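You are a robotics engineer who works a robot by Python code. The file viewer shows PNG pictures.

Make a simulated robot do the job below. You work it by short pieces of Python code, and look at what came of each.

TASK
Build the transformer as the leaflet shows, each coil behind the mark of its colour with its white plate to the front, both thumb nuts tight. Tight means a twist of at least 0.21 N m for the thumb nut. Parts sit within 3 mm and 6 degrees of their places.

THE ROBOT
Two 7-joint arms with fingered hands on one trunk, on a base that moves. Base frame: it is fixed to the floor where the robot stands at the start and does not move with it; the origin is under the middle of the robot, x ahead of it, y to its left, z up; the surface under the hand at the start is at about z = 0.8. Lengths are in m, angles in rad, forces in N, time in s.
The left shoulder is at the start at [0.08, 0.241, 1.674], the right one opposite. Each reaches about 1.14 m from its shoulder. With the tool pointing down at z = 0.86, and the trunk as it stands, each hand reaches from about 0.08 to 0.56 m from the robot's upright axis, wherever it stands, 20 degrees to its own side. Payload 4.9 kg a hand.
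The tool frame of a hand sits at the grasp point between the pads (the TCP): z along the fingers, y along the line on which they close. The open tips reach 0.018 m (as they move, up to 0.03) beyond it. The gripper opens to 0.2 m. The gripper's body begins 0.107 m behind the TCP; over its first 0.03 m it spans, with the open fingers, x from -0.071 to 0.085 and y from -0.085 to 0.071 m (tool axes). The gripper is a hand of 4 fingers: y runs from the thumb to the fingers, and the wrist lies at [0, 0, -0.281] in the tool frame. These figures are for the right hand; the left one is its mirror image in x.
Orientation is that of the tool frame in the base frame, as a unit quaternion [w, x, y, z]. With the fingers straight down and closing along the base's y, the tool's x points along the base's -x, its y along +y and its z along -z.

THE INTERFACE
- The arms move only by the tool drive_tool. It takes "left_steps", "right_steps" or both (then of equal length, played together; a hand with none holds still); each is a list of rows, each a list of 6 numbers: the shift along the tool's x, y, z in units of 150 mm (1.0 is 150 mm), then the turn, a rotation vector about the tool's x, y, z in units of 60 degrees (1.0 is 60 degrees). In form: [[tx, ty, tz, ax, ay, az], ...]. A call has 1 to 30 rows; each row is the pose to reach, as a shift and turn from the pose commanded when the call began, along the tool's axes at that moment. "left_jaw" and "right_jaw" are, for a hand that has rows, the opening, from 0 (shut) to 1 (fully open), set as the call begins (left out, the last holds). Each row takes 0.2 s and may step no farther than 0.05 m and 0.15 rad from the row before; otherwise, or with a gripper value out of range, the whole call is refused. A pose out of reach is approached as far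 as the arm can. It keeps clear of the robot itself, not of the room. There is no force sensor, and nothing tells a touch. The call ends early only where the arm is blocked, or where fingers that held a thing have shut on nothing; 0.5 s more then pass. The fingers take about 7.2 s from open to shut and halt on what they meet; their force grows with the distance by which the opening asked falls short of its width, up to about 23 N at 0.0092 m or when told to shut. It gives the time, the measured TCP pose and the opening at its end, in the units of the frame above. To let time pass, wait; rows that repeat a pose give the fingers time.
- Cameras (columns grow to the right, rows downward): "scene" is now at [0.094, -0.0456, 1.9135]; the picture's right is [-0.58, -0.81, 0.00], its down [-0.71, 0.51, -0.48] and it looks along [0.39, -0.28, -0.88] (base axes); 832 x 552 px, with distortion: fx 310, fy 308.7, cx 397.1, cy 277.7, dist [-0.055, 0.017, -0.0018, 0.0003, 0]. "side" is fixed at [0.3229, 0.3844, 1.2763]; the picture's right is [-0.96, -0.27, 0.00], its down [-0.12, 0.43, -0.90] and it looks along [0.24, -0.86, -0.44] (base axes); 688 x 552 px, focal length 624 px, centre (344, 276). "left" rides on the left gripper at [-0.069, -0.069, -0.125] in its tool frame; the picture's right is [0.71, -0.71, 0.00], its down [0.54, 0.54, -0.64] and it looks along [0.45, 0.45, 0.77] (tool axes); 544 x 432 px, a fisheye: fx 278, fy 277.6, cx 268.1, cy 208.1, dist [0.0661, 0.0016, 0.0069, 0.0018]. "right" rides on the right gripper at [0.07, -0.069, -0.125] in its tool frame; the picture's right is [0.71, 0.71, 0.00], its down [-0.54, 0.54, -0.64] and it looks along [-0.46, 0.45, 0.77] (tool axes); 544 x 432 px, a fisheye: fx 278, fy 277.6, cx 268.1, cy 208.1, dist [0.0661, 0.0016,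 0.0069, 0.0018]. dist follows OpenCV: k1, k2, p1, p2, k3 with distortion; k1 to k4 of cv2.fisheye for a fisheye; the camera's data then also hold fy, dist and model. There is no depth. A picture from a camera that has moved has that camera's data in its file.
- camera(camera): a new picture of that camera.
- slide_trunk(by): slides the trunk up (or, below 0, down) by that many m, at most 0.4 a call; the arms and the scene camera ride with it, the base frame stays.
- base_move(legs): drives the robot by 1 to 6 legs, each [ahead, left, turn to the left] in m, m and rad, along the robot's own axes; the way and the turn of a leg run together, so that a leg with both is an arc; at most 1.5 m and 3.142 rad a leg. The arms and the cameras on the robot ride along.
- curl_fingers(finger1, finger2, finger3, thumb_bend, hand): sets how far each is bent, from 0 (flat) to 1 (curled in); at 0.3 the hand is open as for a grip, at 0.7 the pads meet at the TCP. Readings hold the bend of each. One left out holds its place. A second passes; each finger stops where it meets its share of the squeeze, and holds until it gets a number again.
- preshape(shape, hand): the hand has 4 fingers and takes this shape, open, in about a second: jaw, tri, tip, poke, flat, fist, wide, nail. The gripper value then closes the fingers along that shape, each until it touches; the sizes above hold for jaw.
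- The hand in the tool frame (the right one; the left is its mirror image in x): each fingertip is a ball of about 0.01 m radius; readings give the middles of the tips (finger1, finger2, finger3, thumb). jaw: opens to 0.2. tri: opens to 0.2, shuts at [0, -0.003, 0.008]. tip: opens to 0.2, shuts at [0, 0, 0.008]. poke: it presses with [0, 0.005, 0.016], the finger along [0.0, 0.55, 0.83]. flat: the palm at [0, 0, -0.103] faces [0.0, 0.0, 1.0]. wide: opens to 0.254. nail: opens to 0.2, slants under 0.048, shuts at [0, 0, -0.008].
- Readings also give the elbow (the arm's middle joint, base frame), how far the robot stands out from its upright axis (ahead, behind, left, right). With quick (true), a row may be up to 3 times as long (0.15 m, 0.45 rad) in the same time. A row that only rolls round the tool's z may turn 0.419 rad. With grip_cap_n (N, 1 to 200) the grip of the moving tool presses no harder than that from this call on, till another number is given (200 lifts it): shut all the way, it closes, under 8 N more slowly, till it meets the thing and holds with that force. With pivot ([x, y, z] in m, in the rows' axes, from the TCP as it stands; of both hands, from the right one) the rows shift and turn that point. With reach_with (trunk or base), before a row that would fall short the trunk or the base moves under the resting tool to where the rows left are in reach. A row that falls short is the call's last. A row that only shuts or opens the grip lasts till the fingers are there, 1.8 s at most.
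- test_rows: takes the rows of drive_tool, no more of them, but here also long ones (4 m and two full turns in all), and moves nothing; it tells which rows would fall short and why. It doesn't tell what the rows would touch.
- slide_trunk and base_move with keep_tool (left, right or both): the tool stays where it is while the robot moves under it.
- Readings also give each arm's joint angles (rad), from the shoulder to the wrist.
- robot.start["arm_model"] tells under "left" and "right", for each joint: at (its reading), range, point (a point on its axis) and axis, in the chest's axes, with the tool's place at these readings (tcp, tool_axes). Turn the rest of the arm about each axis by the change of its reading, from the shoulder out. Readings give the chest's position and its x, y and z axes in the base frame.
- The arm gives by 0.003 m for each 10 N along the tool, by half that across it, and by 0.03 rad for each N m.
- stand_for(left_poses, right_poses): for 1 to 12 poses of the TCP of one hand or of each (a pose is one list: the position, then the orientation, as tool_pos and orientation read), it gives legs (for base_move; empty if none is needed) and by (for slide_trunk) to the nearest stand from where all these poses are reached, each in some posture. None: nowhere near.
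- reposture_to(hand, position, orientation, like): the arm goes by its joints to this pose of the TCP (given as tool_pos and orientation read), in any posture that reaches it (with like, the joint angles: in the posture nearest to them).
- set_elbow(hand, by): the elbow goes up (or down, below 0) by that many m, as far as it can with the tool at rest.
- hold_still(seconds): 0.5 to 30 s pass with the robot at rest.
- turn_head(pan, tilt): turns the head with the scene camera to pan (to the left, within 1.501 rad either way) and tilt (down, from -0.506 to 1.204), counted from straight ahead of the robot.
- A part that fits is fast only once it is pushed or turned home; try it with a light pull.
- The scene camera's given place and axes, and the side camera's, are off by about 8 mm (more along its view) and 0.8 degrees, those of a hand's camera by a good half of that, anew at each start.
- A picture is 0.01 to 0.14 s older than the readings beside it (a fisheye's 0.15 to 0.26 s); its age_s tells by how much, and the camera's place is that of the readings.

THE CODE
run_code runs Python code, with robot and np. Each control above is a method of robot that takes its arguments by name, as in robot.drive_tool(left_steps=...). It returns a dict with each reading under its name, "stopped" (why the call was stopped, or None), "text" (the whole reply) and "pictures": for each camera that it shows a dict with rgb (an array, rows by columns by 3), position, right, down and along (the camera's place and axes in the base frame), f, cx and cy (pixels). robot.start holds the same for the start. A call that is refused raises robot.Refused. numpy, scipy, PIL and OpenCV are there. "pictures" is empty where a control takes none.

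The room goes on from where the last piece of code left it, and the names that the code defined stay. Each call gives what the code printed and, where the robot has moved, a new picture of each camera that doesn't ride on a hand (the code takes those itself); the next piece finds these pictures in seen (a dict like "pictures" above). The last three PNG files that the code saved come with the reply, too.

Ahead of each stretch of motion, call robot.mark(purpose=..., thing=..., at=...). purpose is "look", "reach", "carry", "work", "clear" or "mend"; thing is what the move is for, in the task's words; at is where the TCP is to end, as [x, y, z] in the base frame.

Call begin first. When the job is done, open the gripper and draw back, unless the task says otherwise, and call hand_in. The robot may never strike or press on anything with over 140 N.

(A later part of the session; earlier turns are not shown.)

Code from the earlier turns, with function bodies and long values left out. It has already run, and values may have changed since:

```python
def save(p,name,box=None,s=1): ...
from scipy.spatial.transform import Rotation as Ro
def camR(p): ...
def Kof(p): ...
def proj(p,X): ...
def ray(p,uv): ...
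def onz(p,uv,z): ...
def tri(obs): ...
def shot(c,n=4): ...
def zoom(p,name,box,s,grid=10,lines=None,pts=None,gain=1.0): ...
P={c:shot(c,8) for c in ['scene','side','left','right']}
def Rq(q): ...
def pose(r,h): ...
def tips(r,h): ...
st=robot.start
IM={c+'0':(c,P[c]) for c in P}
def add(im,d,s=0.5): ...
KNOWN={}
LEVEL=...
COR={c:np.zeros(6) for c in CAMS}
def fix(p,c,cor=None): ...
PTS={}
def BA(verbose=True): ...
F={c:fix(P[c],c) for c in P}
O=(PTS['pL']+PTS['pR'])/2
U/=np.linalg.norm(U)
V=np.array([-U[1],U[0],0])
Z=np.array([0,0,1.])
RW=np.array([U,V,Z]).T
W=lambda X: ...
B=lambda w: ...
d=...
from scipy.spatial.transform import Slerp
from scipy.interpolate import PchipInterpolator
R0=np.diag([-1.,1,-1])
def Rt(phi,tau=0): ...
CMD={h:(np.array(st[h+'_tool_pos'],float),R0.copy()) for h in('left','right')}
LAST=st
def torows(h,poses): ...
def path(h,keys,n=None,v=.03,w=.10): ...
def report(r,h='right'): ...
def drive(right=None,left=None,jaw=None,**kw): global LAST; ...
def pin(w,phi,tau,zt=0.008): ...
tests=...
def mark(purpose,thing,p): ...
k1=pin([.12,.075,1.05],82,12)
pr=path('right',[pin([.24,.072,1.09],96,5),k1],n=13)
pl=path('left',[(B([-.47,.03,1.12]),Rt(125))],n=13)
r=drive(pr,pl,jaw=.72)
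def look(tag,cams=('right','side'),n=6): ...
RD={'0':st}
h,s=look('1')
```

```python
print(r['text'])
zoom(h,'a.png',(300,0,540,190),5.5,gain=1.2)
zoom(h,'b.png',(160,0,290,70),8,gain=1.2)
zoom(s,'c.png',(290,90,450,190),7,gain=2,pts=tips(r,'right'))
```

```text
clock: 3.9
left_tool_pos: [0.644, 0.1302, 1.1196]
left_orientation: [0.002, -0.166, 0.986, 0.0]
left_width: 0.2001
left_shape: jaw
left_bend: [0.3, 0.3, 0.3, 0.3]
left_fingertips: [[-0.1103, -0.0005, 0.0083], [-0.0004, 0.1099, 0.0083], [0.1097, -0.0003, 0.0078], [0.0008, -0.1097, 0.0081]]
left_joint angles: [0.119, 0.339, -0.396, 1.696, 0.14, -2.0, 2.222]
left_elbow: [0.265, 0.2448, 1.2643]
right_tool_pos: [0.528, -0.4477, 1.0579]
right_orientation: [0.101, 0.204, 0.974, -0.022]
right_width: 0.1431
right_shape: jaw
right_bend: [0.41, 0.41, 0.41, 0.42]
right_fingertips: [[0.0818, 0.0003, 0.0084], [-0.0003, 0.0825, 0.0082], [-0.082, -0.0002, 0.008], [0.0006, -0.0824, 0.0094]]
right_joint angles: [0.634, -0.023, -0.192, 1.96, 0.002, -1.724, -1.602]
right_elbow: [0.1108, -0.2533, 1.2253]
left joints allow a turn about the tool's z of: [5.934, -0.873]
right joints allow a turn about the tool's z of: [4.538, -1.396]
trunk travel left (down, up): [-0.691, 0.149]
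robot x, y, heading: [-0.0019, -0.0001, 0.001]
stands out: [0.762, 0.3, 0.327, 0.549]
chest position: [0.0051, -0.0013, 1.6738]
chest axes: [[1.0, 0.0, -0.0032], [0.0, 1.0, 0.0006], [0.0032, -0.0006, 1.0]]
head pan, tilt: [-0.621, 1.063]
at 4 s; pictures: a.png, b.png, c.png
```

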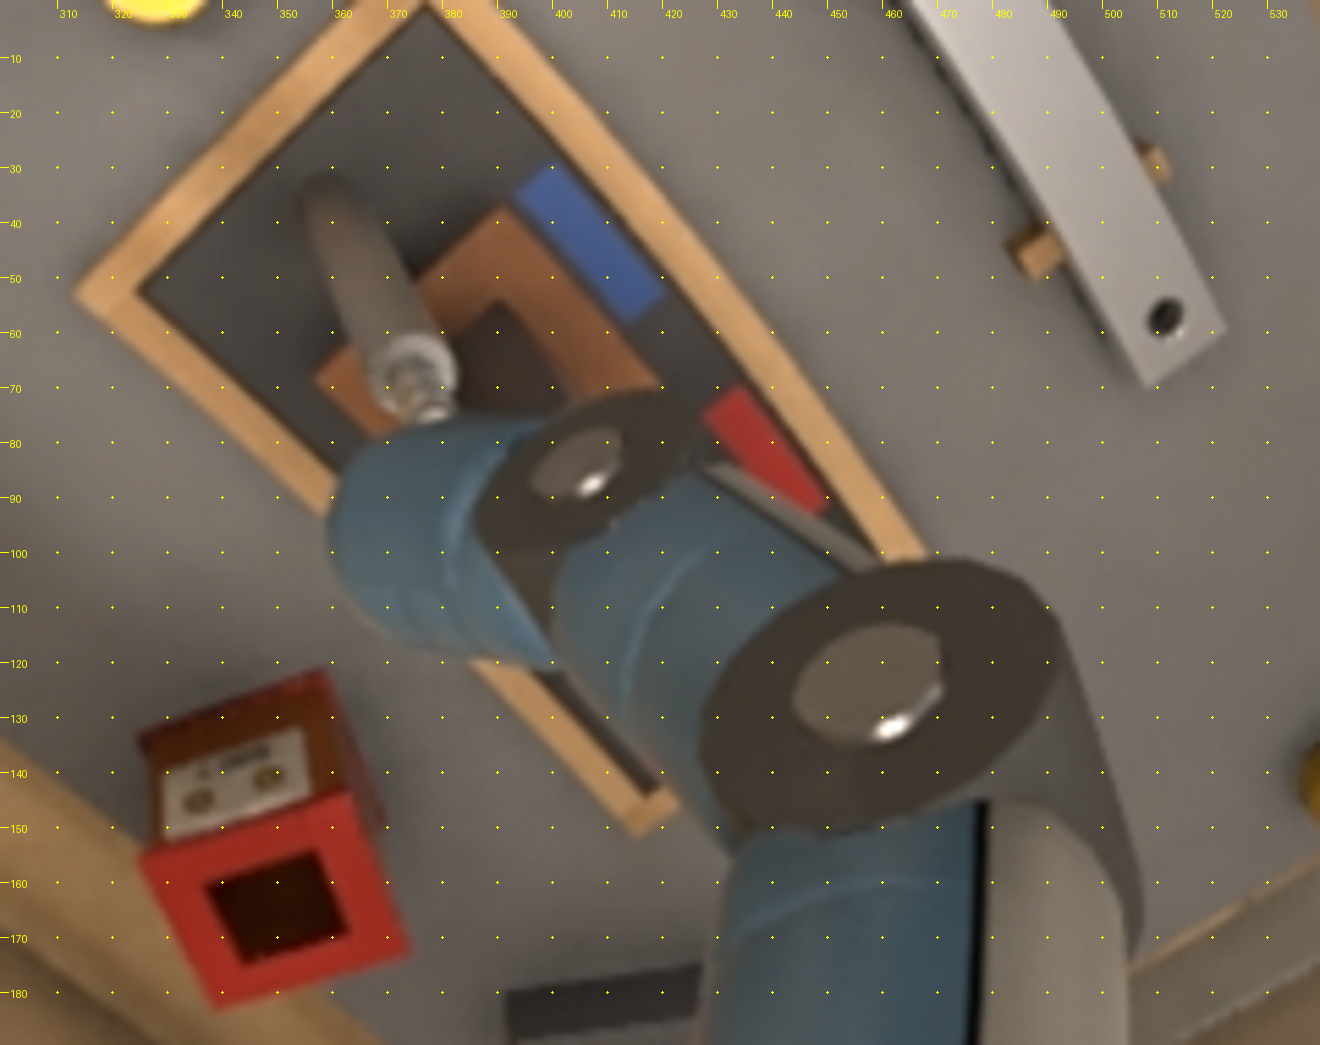

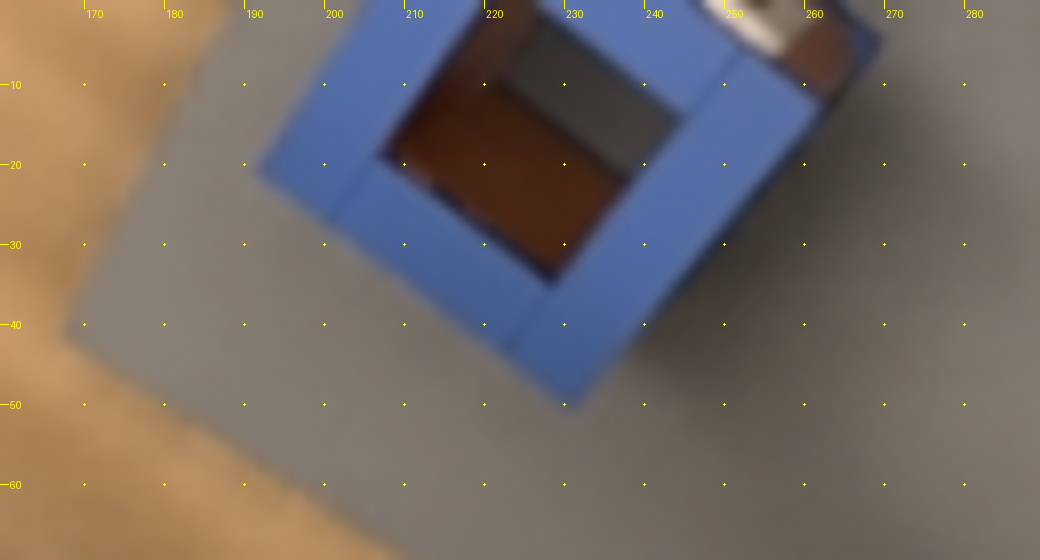

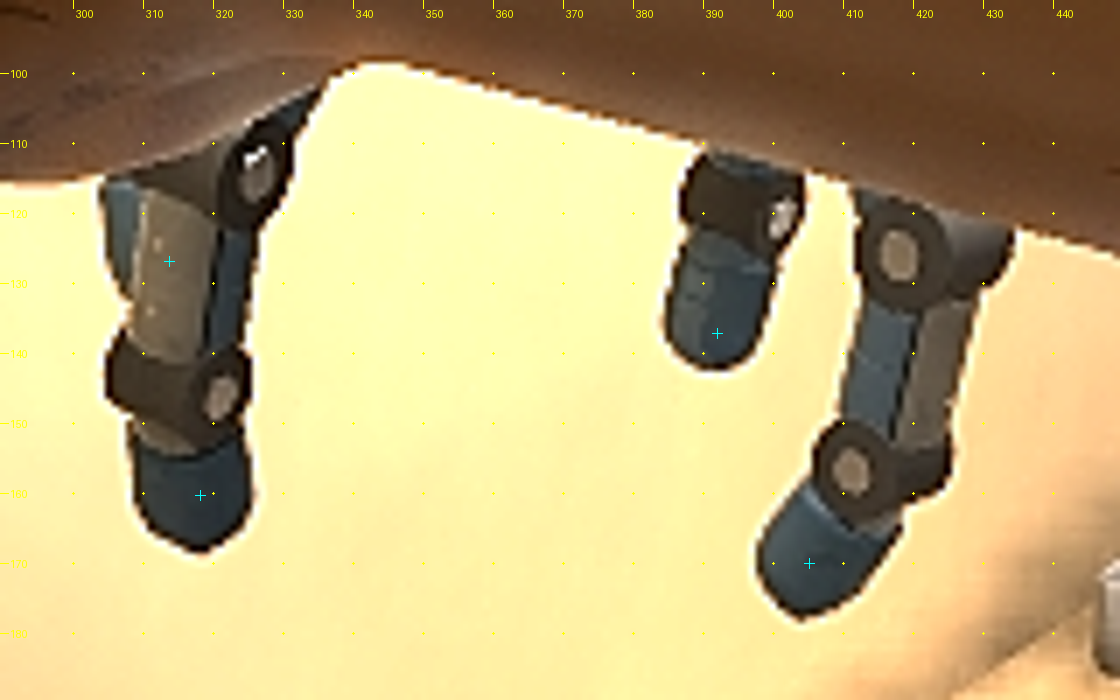

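```python
add('right1',dict(oBR=(312.5,53),iBR=(324.3,52.3),iFR=(377,-.5),oBL=(415.7,151.8),iBL=(417.3,144.3),hL=(511.5,57.5),rBR=(324.5,155.3),rFR=(363,142.7),rFL=(374.3,173),rBL=(339,183.6),bBR=(191.5,21),bBL=(231,51),bFL=(262,12.8),mBR=(167.2,41.3)))
T1=tips(r,'right')
for i,uv in((0,(405.7,169.7)),(1,(317.3,160)),(3,(391.7,135.5))):
    KNOWN['t1_%d'%i]=T1[i]; add('side0',{'t1_%d'%i:uv},1.0)
LEVEL[2].append('iBR')
BA(False); print(COR)
def showpts(keys=None):
    for k in (keys or PTS): print(k,W(PTS[k]),end='; ')
    print()
showpts()
def onplane(p,uv,X0,n):
    d=ray(p,uv); o=np.array(p['position']); return o+d*(((X0-o)@n)/(d@n))[:,None]
def knuckle(tag,uvs):
    t,R=pose(RD[tag],'right'); p=fix(IM['right'+tag][1],'right')
    return (onplane(p,uvs,t-R[:,1]*.0135,R[:,1])-t)@R
print(knuckle('0',[(458.5,123.5),(430,69)]),knuckle('1',[(457.5,124),(404.5,84)]))
for tag in '01':
    t,R=pose(RD[tag],'right'); p=IM['right'+tag][1]; print(R.T@(p['position']-t),(R.T@camR(p)).T.ravel())
```

```text
left0 rms 0.34 {}
right0 rms 0.46 {'pR': [0.6, 1.2]}
right1 rms 0.28 {}
scene0 rms 0.25 {}
side0 rms 0.54 {'t1_3': [0.3, 1.5]}
{'scene': array([-0.0013,  0.0014, -0.0113, -0.0035,  0.0023,  0.0078]), 'side': array([0.0022, 0.0018, 0.0079, 0.0004, 0.0061, 0.0025]), 'left': array([ 0.0042, -0.0019,  0.0032, -0.0074,  0.0069,  0.0031]), 'right': array([ 0.0014,  0.002 , -0.0018, -0.0078,  0.0036, -0.0006])}
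bBL [0.1849 0.0936 0.8701]; bBR [0.2386 0.0904 0.8701]; bFL [0.182  0.0401 0.8701]; bFR [0.2355 0.0374 0.8701]; c1BL [-0.049   0.0137  0.9031]; c1BR [-0.0232  0.0128  0.9032]; c1FL [-0.0494 -0.0136  0.9032]; c1FR [-0.0212 -0.0138  0.9032]; c2BL [0.0202 0.0133 0.9032]; c2BR [0.0463 0.0134 0.9032]; c2FL [ 0.0203 -0.0138  0.9032]; c2FR [ 0.0471 -0.0138  0.9032]; hL [-0.0645 -0.1308  0.83  ]; hR [ 0.0992 -0.1311  0.83  ]; iBL [-0.0996  0.043   0.8179]; iFL [-0.0995 -0.0445  0.818 ]; iFR [ 0.0961 -0.0453  0.818 ]; mBL [-0.2706  0.1593  0.8125]; mBR [0.2673 0.1578 0.8125]; mFL [-0.2719 -0.2002  0.8125]; nutA [-0.2348 -0.126   0.8287]; nutB [ 0.1439 -0.0151  0.8287]; oBL [-0.11    0.0525  0.8179]; oBR [0.1062 0.0532 0.8179]; oFL [-0.1091 -0.0544  0.8179]; oFR [ 0.1057 -0.0541  0.8179]; pL [-0.0834 -0.0008  0.949 ]; pR [ 0.0816 -0.0007  0.9489]; rBL [-0.038   0.1525  0.8701]; rBR [0.0124 0.1319 0.8701]; rFL [-0.0578  0.1031  0.8701]; rFR [-0.0084  0.0824  0.8701]; y1 [-0.2103  0.0506  0.8368]; y2 [-0.188   0.0358  0.8368]; y3 [-0.1348  0.1168  0.8368]; y4 [-0.1572  0.1324  0.8368]; iBR [0.0961 0.0427 0.8179]; 
[[ 0.0899 -0.0135 -0.063 ]
 [ 0.1004 -0.0135 -0.0286]] [[ 0.0905 -0.0135 -0.0616]
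 [ 0.0904 -0.0135 -0.0235]]
[ 0.0692 -0.0689 -0.1245] [ 0.7065  0.7077  0.0001 -0.5418  0.541  -0.6433 -0.4553  0.4544  0.7656]
[ 0.0697 -0.0703 -0.1248] [ 0.7081  0.7061  0.0009 -0.5391  0.5414 -0.6452 -0.4561  0.4564  0.764 ]
at 4 s; pictures: none, as the robot has not moved
```

```python
rc=W(np.mean([PTS[k] for k in('rBL','rBR','rFL','rFR')],0)); print(rc)
r=drive(path('right',[pin([.02,.11,1.0],72,14),pin([rc[0],rc[1],.905],67.6,15)],n=12),jaw=.39)
h,s=look('2')
zoom(h,'a.png',(0,0,544,432),2.5,grid=50,pts=list(PTS.values())+list(tips(r,'right')),gain=1.2)
zoom(s,'b.png',(190,130,440,400),4,grid=20,pts=list(tips(r,'right')),gain=1.6)
```

```text
[-0.0229  0.1175  0.8701]
stopped None t 6.6 | W [-0.0259  0.1138  0.913 ] err mm [-2.1357 -1.735   0.2726] rot err deg [-0.2855 -0.0373 -0.0052]
  width 0.0783 bend [0.55, 0.55, 0.55, 0.54] tips [[0.0479, 0.0001, 0.0087], [-0.0007, 0.0484, 0.008], [-0.0485, -0.0006, 0.0083], [-0.0005, -0.0498, 0.0079]] q [0.421, 0.035, -0.36, 1.538, -0.138, -1.358, -0.953] elbow [ 0.0318 -0.357   1.2276]
at 7 s; pictures: scene, side, a.png, b.png
```

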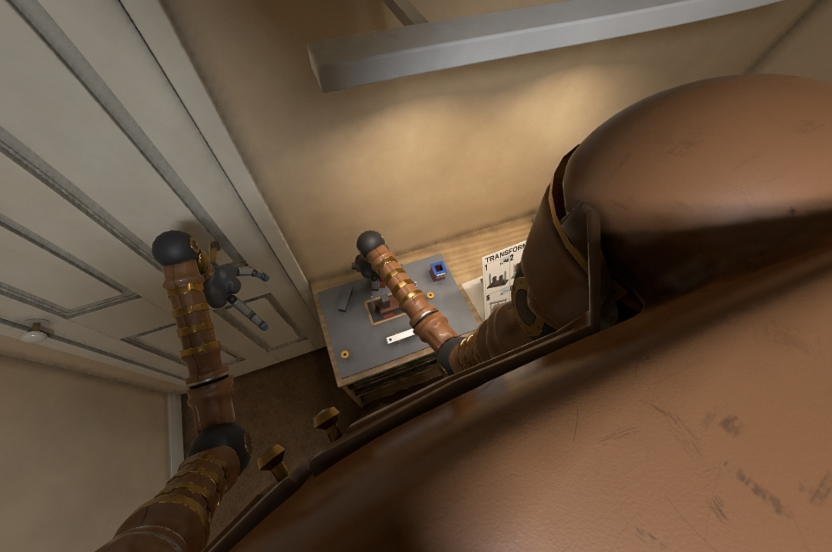

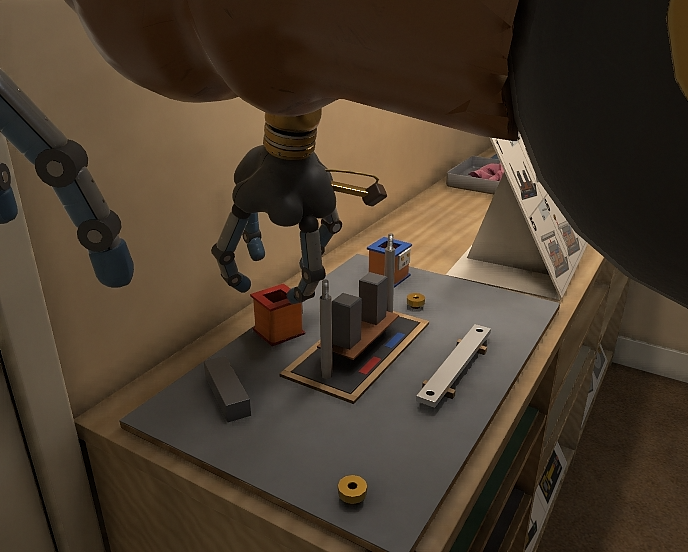

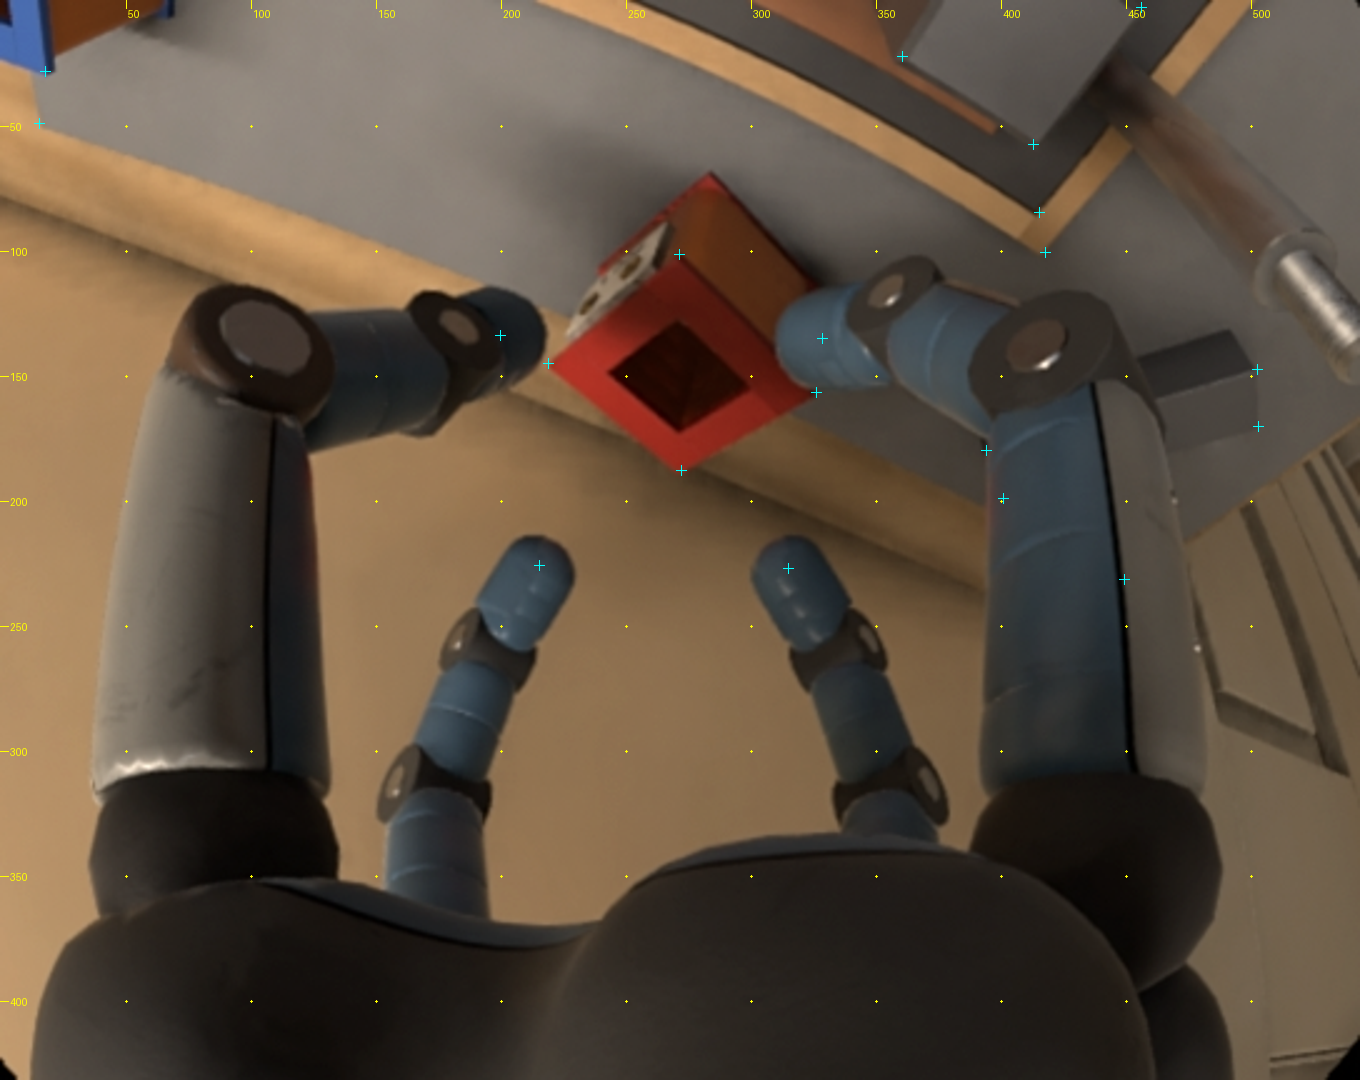

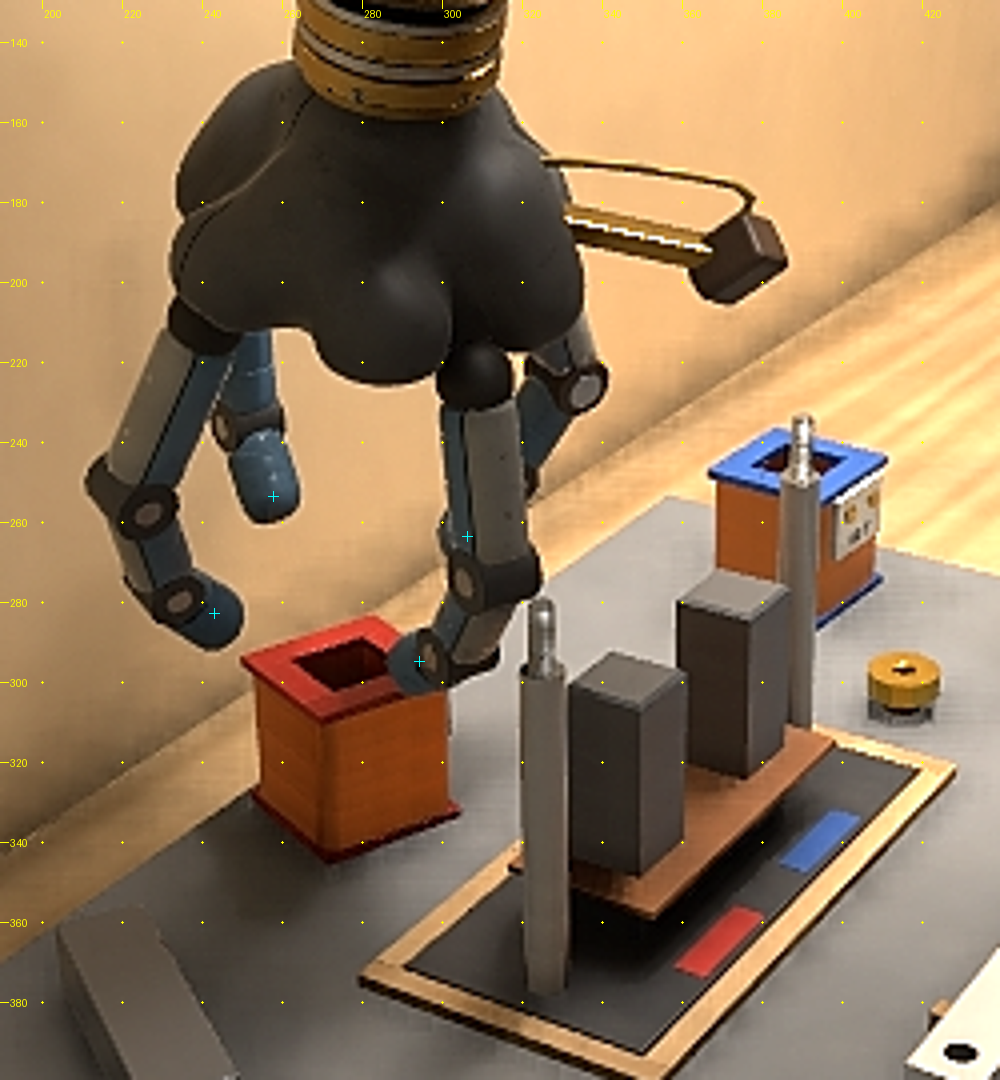

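```python
print(knuckle('2',[(414.5,137),(353.5,115.5)]))
zoom(h,'a.png',(200,55,345,200),7,gain=1.8)
zoom(h,'b.png',(340,0,544,180),6,gain=1.8)
t,R=pose(RD['2'],'right'); p=IM['right2'][1]; print(R.T@(p['position']-t),(R.T@camR(p)).T.ravel())
```

```text
[[ 0.0781 -0.0135 -0.0552]
 [ 0.0659 -0.0135 -0.0184]]
[ 0.0691 -0.0702 -0.1251] [ 0.7075  0.7067 -0.0002 -0.5413  0.5417 -0.6431 -0.4544  0.4551  0.7658]
at 7 s; pictures: a.png, b.png
```

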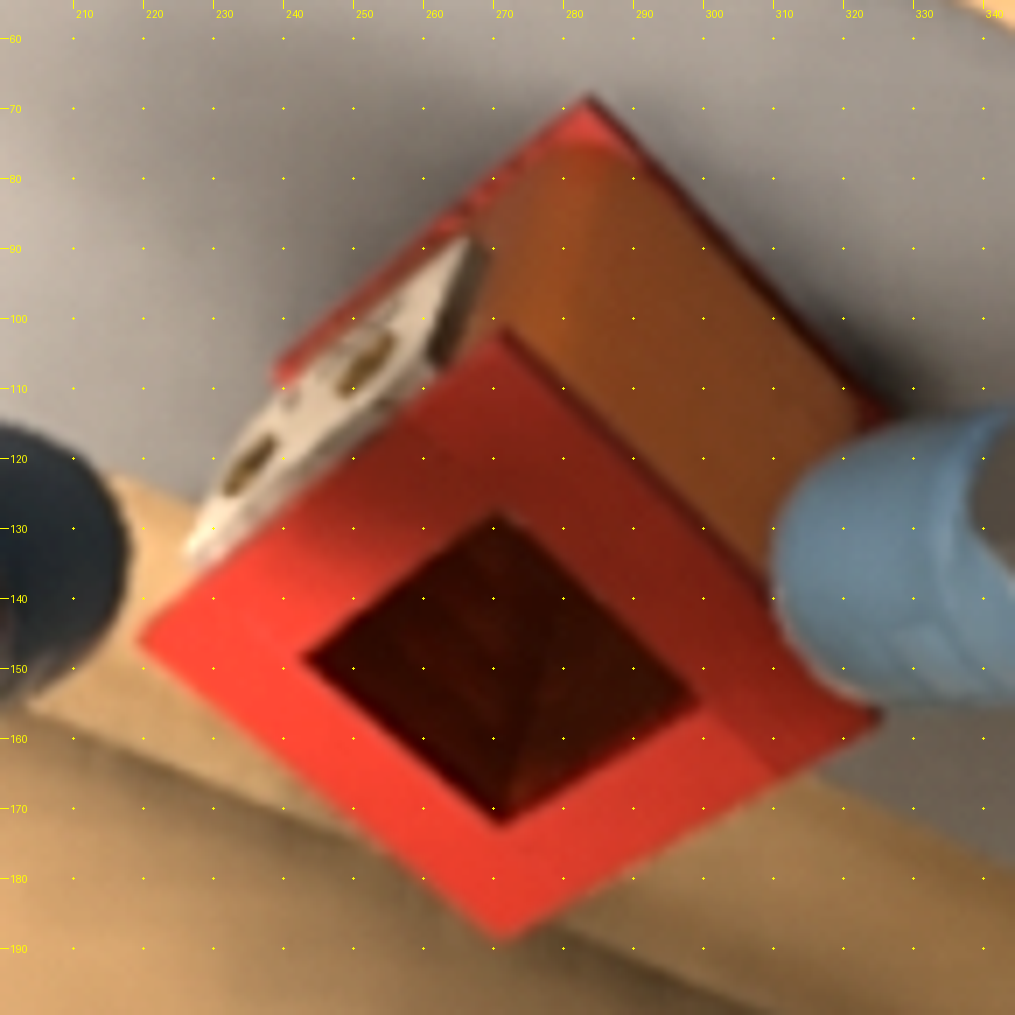

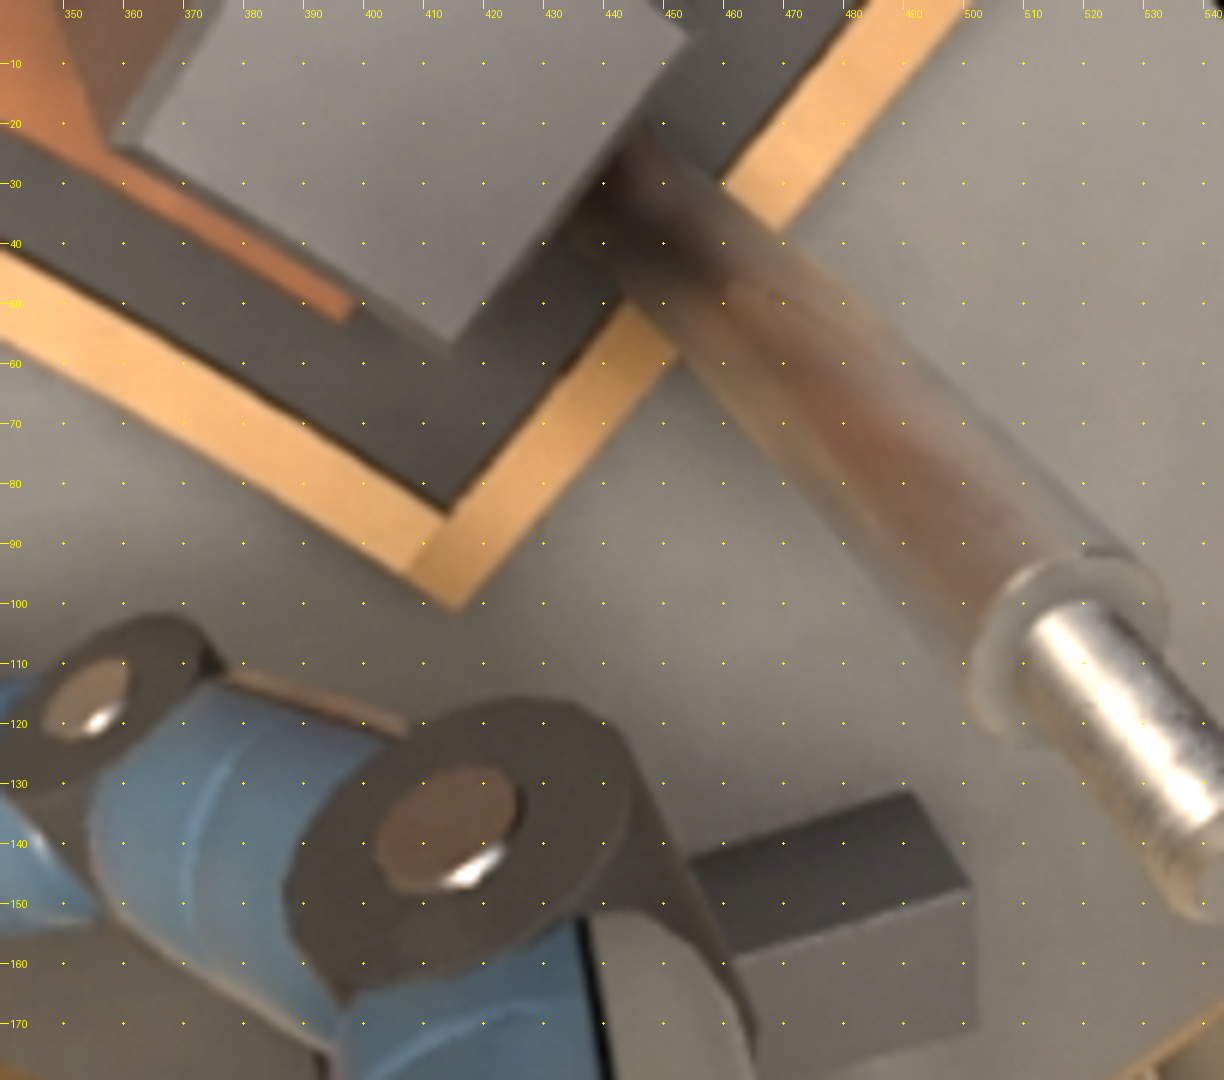

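```python
add('right2',dict(rFR=(270.8,102.3),rBR=(218.7,146),rBL=(271,190),rFL=(325.7,158.3),oBL=(415.7,101.8),iBL=(414.3,85.3),y2=(501.5,147.3),y1=(502.3,170.3)))
T2=tips(r,'right')
for i,uv in((1,(242.2,283.3)),(2,(256.6,252.7))):
    KNOWN['t2_%d'%i]=T2[i]; add('side0',{'t2_%d'%i:uv},1.0)
BA(False); print(COR); showpts()
h=fix(IM['right2'][1],'right')
zc=PTS['rFR'][2]
print('hole',W(onz(h,[(270.5,127.3),(242.3,148.3),(271.2,173),(299.7,154.8)],zc)))
print('leg top',W(onz(h,[(363,24),(414.5,56.5),(455,5.3)],PTS['c1BL'][2])))
print('bottom corner',W(onz(h,[(283.8,67.5)],PTS['mBL'][2])))
print('plate',W(onz(h,[(260.3,105.5),(225.5,133.5)],zc-.004)))
rc=W(np.mean([PTS[k] for k in('rBL','rBR','rFL','rFR')],0)); print(rc)
CMD['right']=(CMD['right'][0]+RW@np.array([-.0018,-.0017,.0002]),Ro.from_rotvec(RW@np.radians([-.2,-.05,0])).as_matrix()@CMD['right'][1])
g=np.r_[rc[:2]+.0012*np.array([np.cos(np.radians(-22.4)),np.sin(np.radians(-22.4))]),zc-.010]
r=drive(path('right',[pin(g,67.6,15)],n=6))
h,s=look('3')
zoom(h,'a.png',(100,0,544,300),3,grid=50,pts=list(PTS.values())+list(tips(r,'right')),gain=1.5)
zoom(s,'b.png',(190,170,440,400),4,grid=20,pts=list(tips(r,'right')),gain=1.6)
```

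```text
left0 rms 0.35 {}
right0 rms 0.48 {'pR': [0.6, 1.2]}
right1 rms 0.27 {}
right2 rms 0.32 {}
scene0 rms 0.27 {}
side0 rms 0.57 {'t1_3': [0.2, 1.5]}
{'scene': array([-0.0011,  0.0012, -0.0111, -0.0036,  0.0028,  0.0083]), 'side': array([ 0.0016,  0.0014,  0.0084, -0.    ,  0.0073,  0.0016]), 'left': array([ 0.0047, -0.0025,  0.0031, -0.0072,  0.007 ,  0.0038]), 'right': array([ 0.0012,  0.0008, -0.0022, -0.0083,  0.0027,  0.0006])}
bBL [0.1858 0.0934 0.8698]; bBR [0.2395 0.0901 0.8698]; bFL [0.1829 0.0398 0.8698]; bFR [0.2364 0.0373 0.8698]; c1BL [-0.0482  0.0139  0.9028]; c1BR [-0.0223  0.013   0.9029]; c1FL [-0.0486 -0.0134  0.9029]; c1FR [-0.0203 -0.0137  0.9029]; c2BL [0.0211 0.0134 0.9029]; c2BR [0.0472 0.0135 0.9029]; c2FL [ 0.0212 -0.0137  0.9029]; c2FR [ 0.048  -0.0137  0.9029]; hL [-0.0637 -0.1307  0.8298]; hR [ 0.1001 -0.1312  0.8298]; iBL [-0.0987  0.0431  0.8176]; iFL [-0.0986 -0.0444  0.8176]; iFR [ 0.0969 -0.0454  0.8177]; mBL [-0.2698  0.1594  0.812 ]; mBR [0.2683 0.1576 0.812 ]; mFL [-0.2712 -0.2     0.812 ]; nutA [-0.234  -0.1258  0.8284]; nutB [ 0.1449 -0.0151  0.8284]; oBL [-0.1089  0.053   0.8176]; oBR [0.107  0.0531 0.8176]; oFL [-0.1082 -0.0543  0.8176]; oFR [ 0.1066 -0.0542  0.8176]; pL [-0.0826 -0.0006  0.9488]; pR [ 0.0824 -0.0006  0.9487]; rBL [-0.037   0.1533  0.8699]; rBR [0.0131 0.1319 0.8698]; rFL [-0.0573  0.1033  0.8699]; rFR [-0.0076  0.0821  0.8698]; y1 [-0.2095  0.0506  0.8361]; y2 [-0.187   0.0358  0.8361]; y3 [-0.1337  0.1172  0.8361]; y4 [-0.1561  0.1328  0.8361]; iBR [0.0969 0.0426 0.8176]; 
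hole [[-0.0143  0.0994  0.8698]
 [-0.0032  0.1256  0.8698]
 [-0.0302  0.1371  0.8698]
 [-0.0408  0.1104  0.8698]]
leg top [[-0.0237  0.0122  0.9028]
 [-0.0486  0.0122  0.9028]
 [-0.049  -0.0133  0.9028]]
bottom corner [[-0.0078  0.083   0.812 ]]
plate [[-0.0027  0.0899  0.8658]
 [ 0.0117  0.1223  0.8658]]
[-0.0222  0.1177  0.8698]
stopped None t 8.3 | W [-0.0219  0.1157  0.8668] err mm [-0.0318  0.3899 -0.6985] rot err deg [-0.0506 -0.1651 -0.0467]
  width 0.0783 bend [0.55, 0.55, 0.55, 0.54] tips [[0.0479, 0.0001, 0.0087], [-0.0007, 0.0484, 0.008], [-0.0485, -0.0006, 0.0083], [-0.0005, -0.0498, 0.0079]] q [0.414, 0.052, -0.354, 1.407, -0.14, -1.239, -0.934] elbow [ 0.0322 -0.351   1.2313]
at 8 s; pictures: scene, side, a.png, b.png
```

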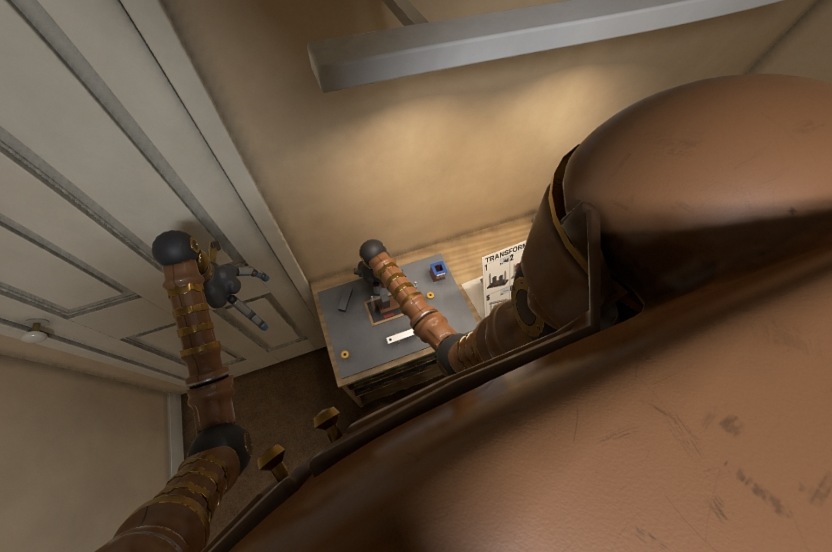

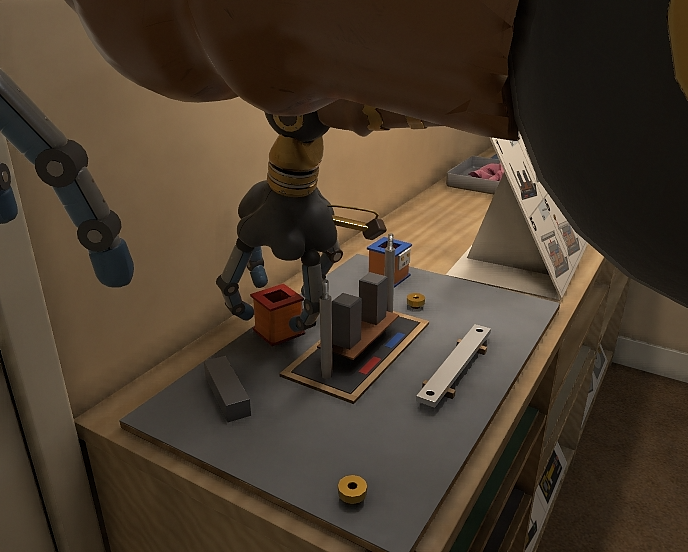

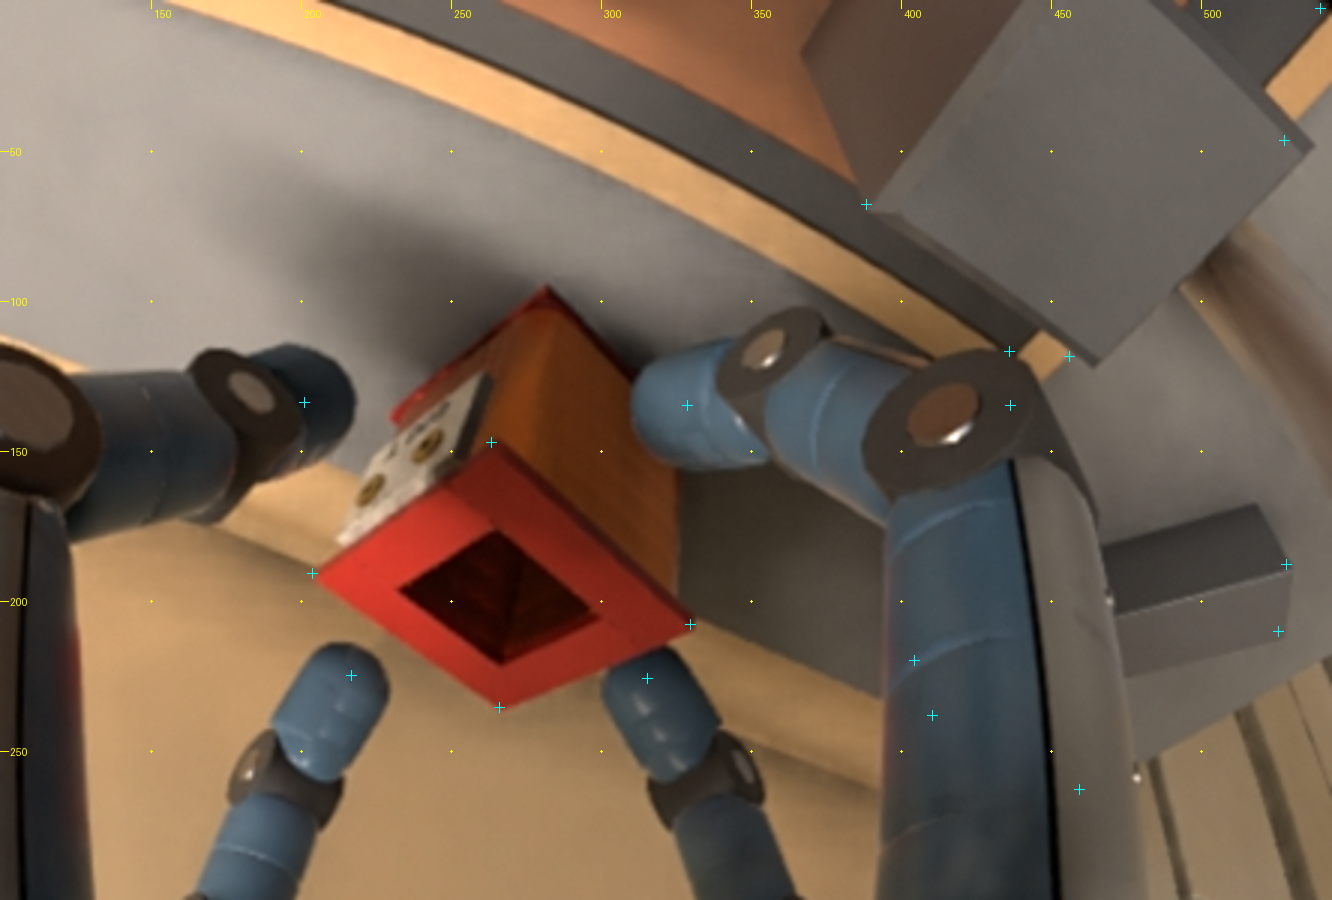

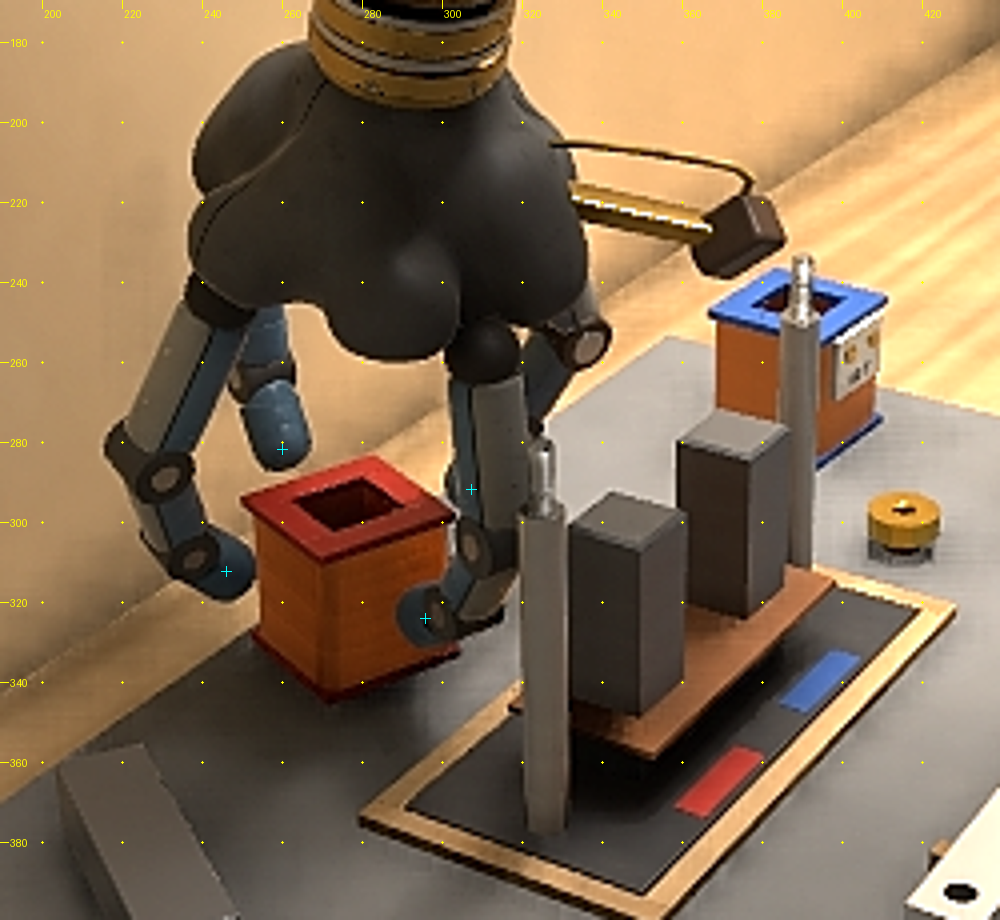

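```python
def curl(**kw):
    global LAST
    LAST=robot.curl_fingers(hand='right',**kw); report(LAST); return LAST
r=curl(finger2=.63,thumb_bend=.63)
print(r['text'])
h,s=look('4')
zoom(h,'a.png',(180,80,360,250),6,pts=list(PTS.values())+list(tips(r,'right')),gain=1.6)
zoom(fix(IM['right3'][1],'right'),'b.png',(350,0,544,150),6,gain=2)
zoom(fix(IM['right3'][1],'right'),'c.png',(180,80,360,250),6,gain=1.6)
```

```text
stopped None t 9.5 | W [-0.0198  0.1159  0.8693] err mm [2.0714 0.6663 1.8015] rot err deg [ 0.0629 -0.1718 -0.0418]
  width 0.04 bend [0.55, 0.55, 0.55, 0.64] tips [[0.0479, 0.0001, 0.0087], [-0.0003, 0.0434, 0.0131], [-0.0485, -0.0006, 0.0083], [-0.0003, -0.0255, 0.0096]] q [0.415, 0.051, -0.354, 1.412, -0.141, -1.243, -0.935] elbow [ 0.035  -0.3539  1.2293]
clock: 9.5
left_tool_pos: [0.644, 0.1307, 1.1193]
left_orientation: [0.002, -0.166, 0.986, 0.0]
left_width: 0.2001
left_shape: jaw
left_bend: [0.3, 0.3, 0.3, 0.3]
left_fingertips: [[-0.1103, -0.0005, 0.0083], [-0.0004, 0.1099, 0.0083], [0.1097, -0.0003, 0.0078], [0.0008, -0.1097, 0.0081]]
left_joint angles: [0.119, 0.34, -0.396, 1.695, 0.14, -2.0, 2.222]
left_elbow: [0.2661, 0.2487, 1.2646]
right_tool_pos: [0.6079, -0.3267, 0.8693]
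right_orientation: [0.124, 0.323, 0.937, -0.044]
right_width: 0.04
right_shape: fingers
right_bend: [0.55, 0.55, 0.55, 0.64]
right_fingertips: [[0.0479, 0.0001, 0.0087], [-0.0003, 0.0434, 0.0131], [-0.0485, -0.0006, 0.0083], [-0.0003, -0.0255, 0.0096]]
right_joint angles: [0.415, 0.051, -0.354, 1.412, -0.141, -1.243, -0.935]
right_elbow: [0.1406, -0.253, 1.2293]
trunk travel left (down, up): [-0.691, 0.149]
robot x, y, heading: [-0.002, -0.0001, 0.001]
stands out: [0.762, 0.3, 0.327, 0.389]
chest position: [0.005, 0.0001, 1.6734]
chest axes: [[1.0, -0.0003, -0.0027], [0.0003, 1.0, 0.0004], [0.0027, -0.0004, 1.0]]
head pan, tilt: [-0.621, 1.063]
at 9 s; pictures: scene, side, a.png, b.png, c.png
```

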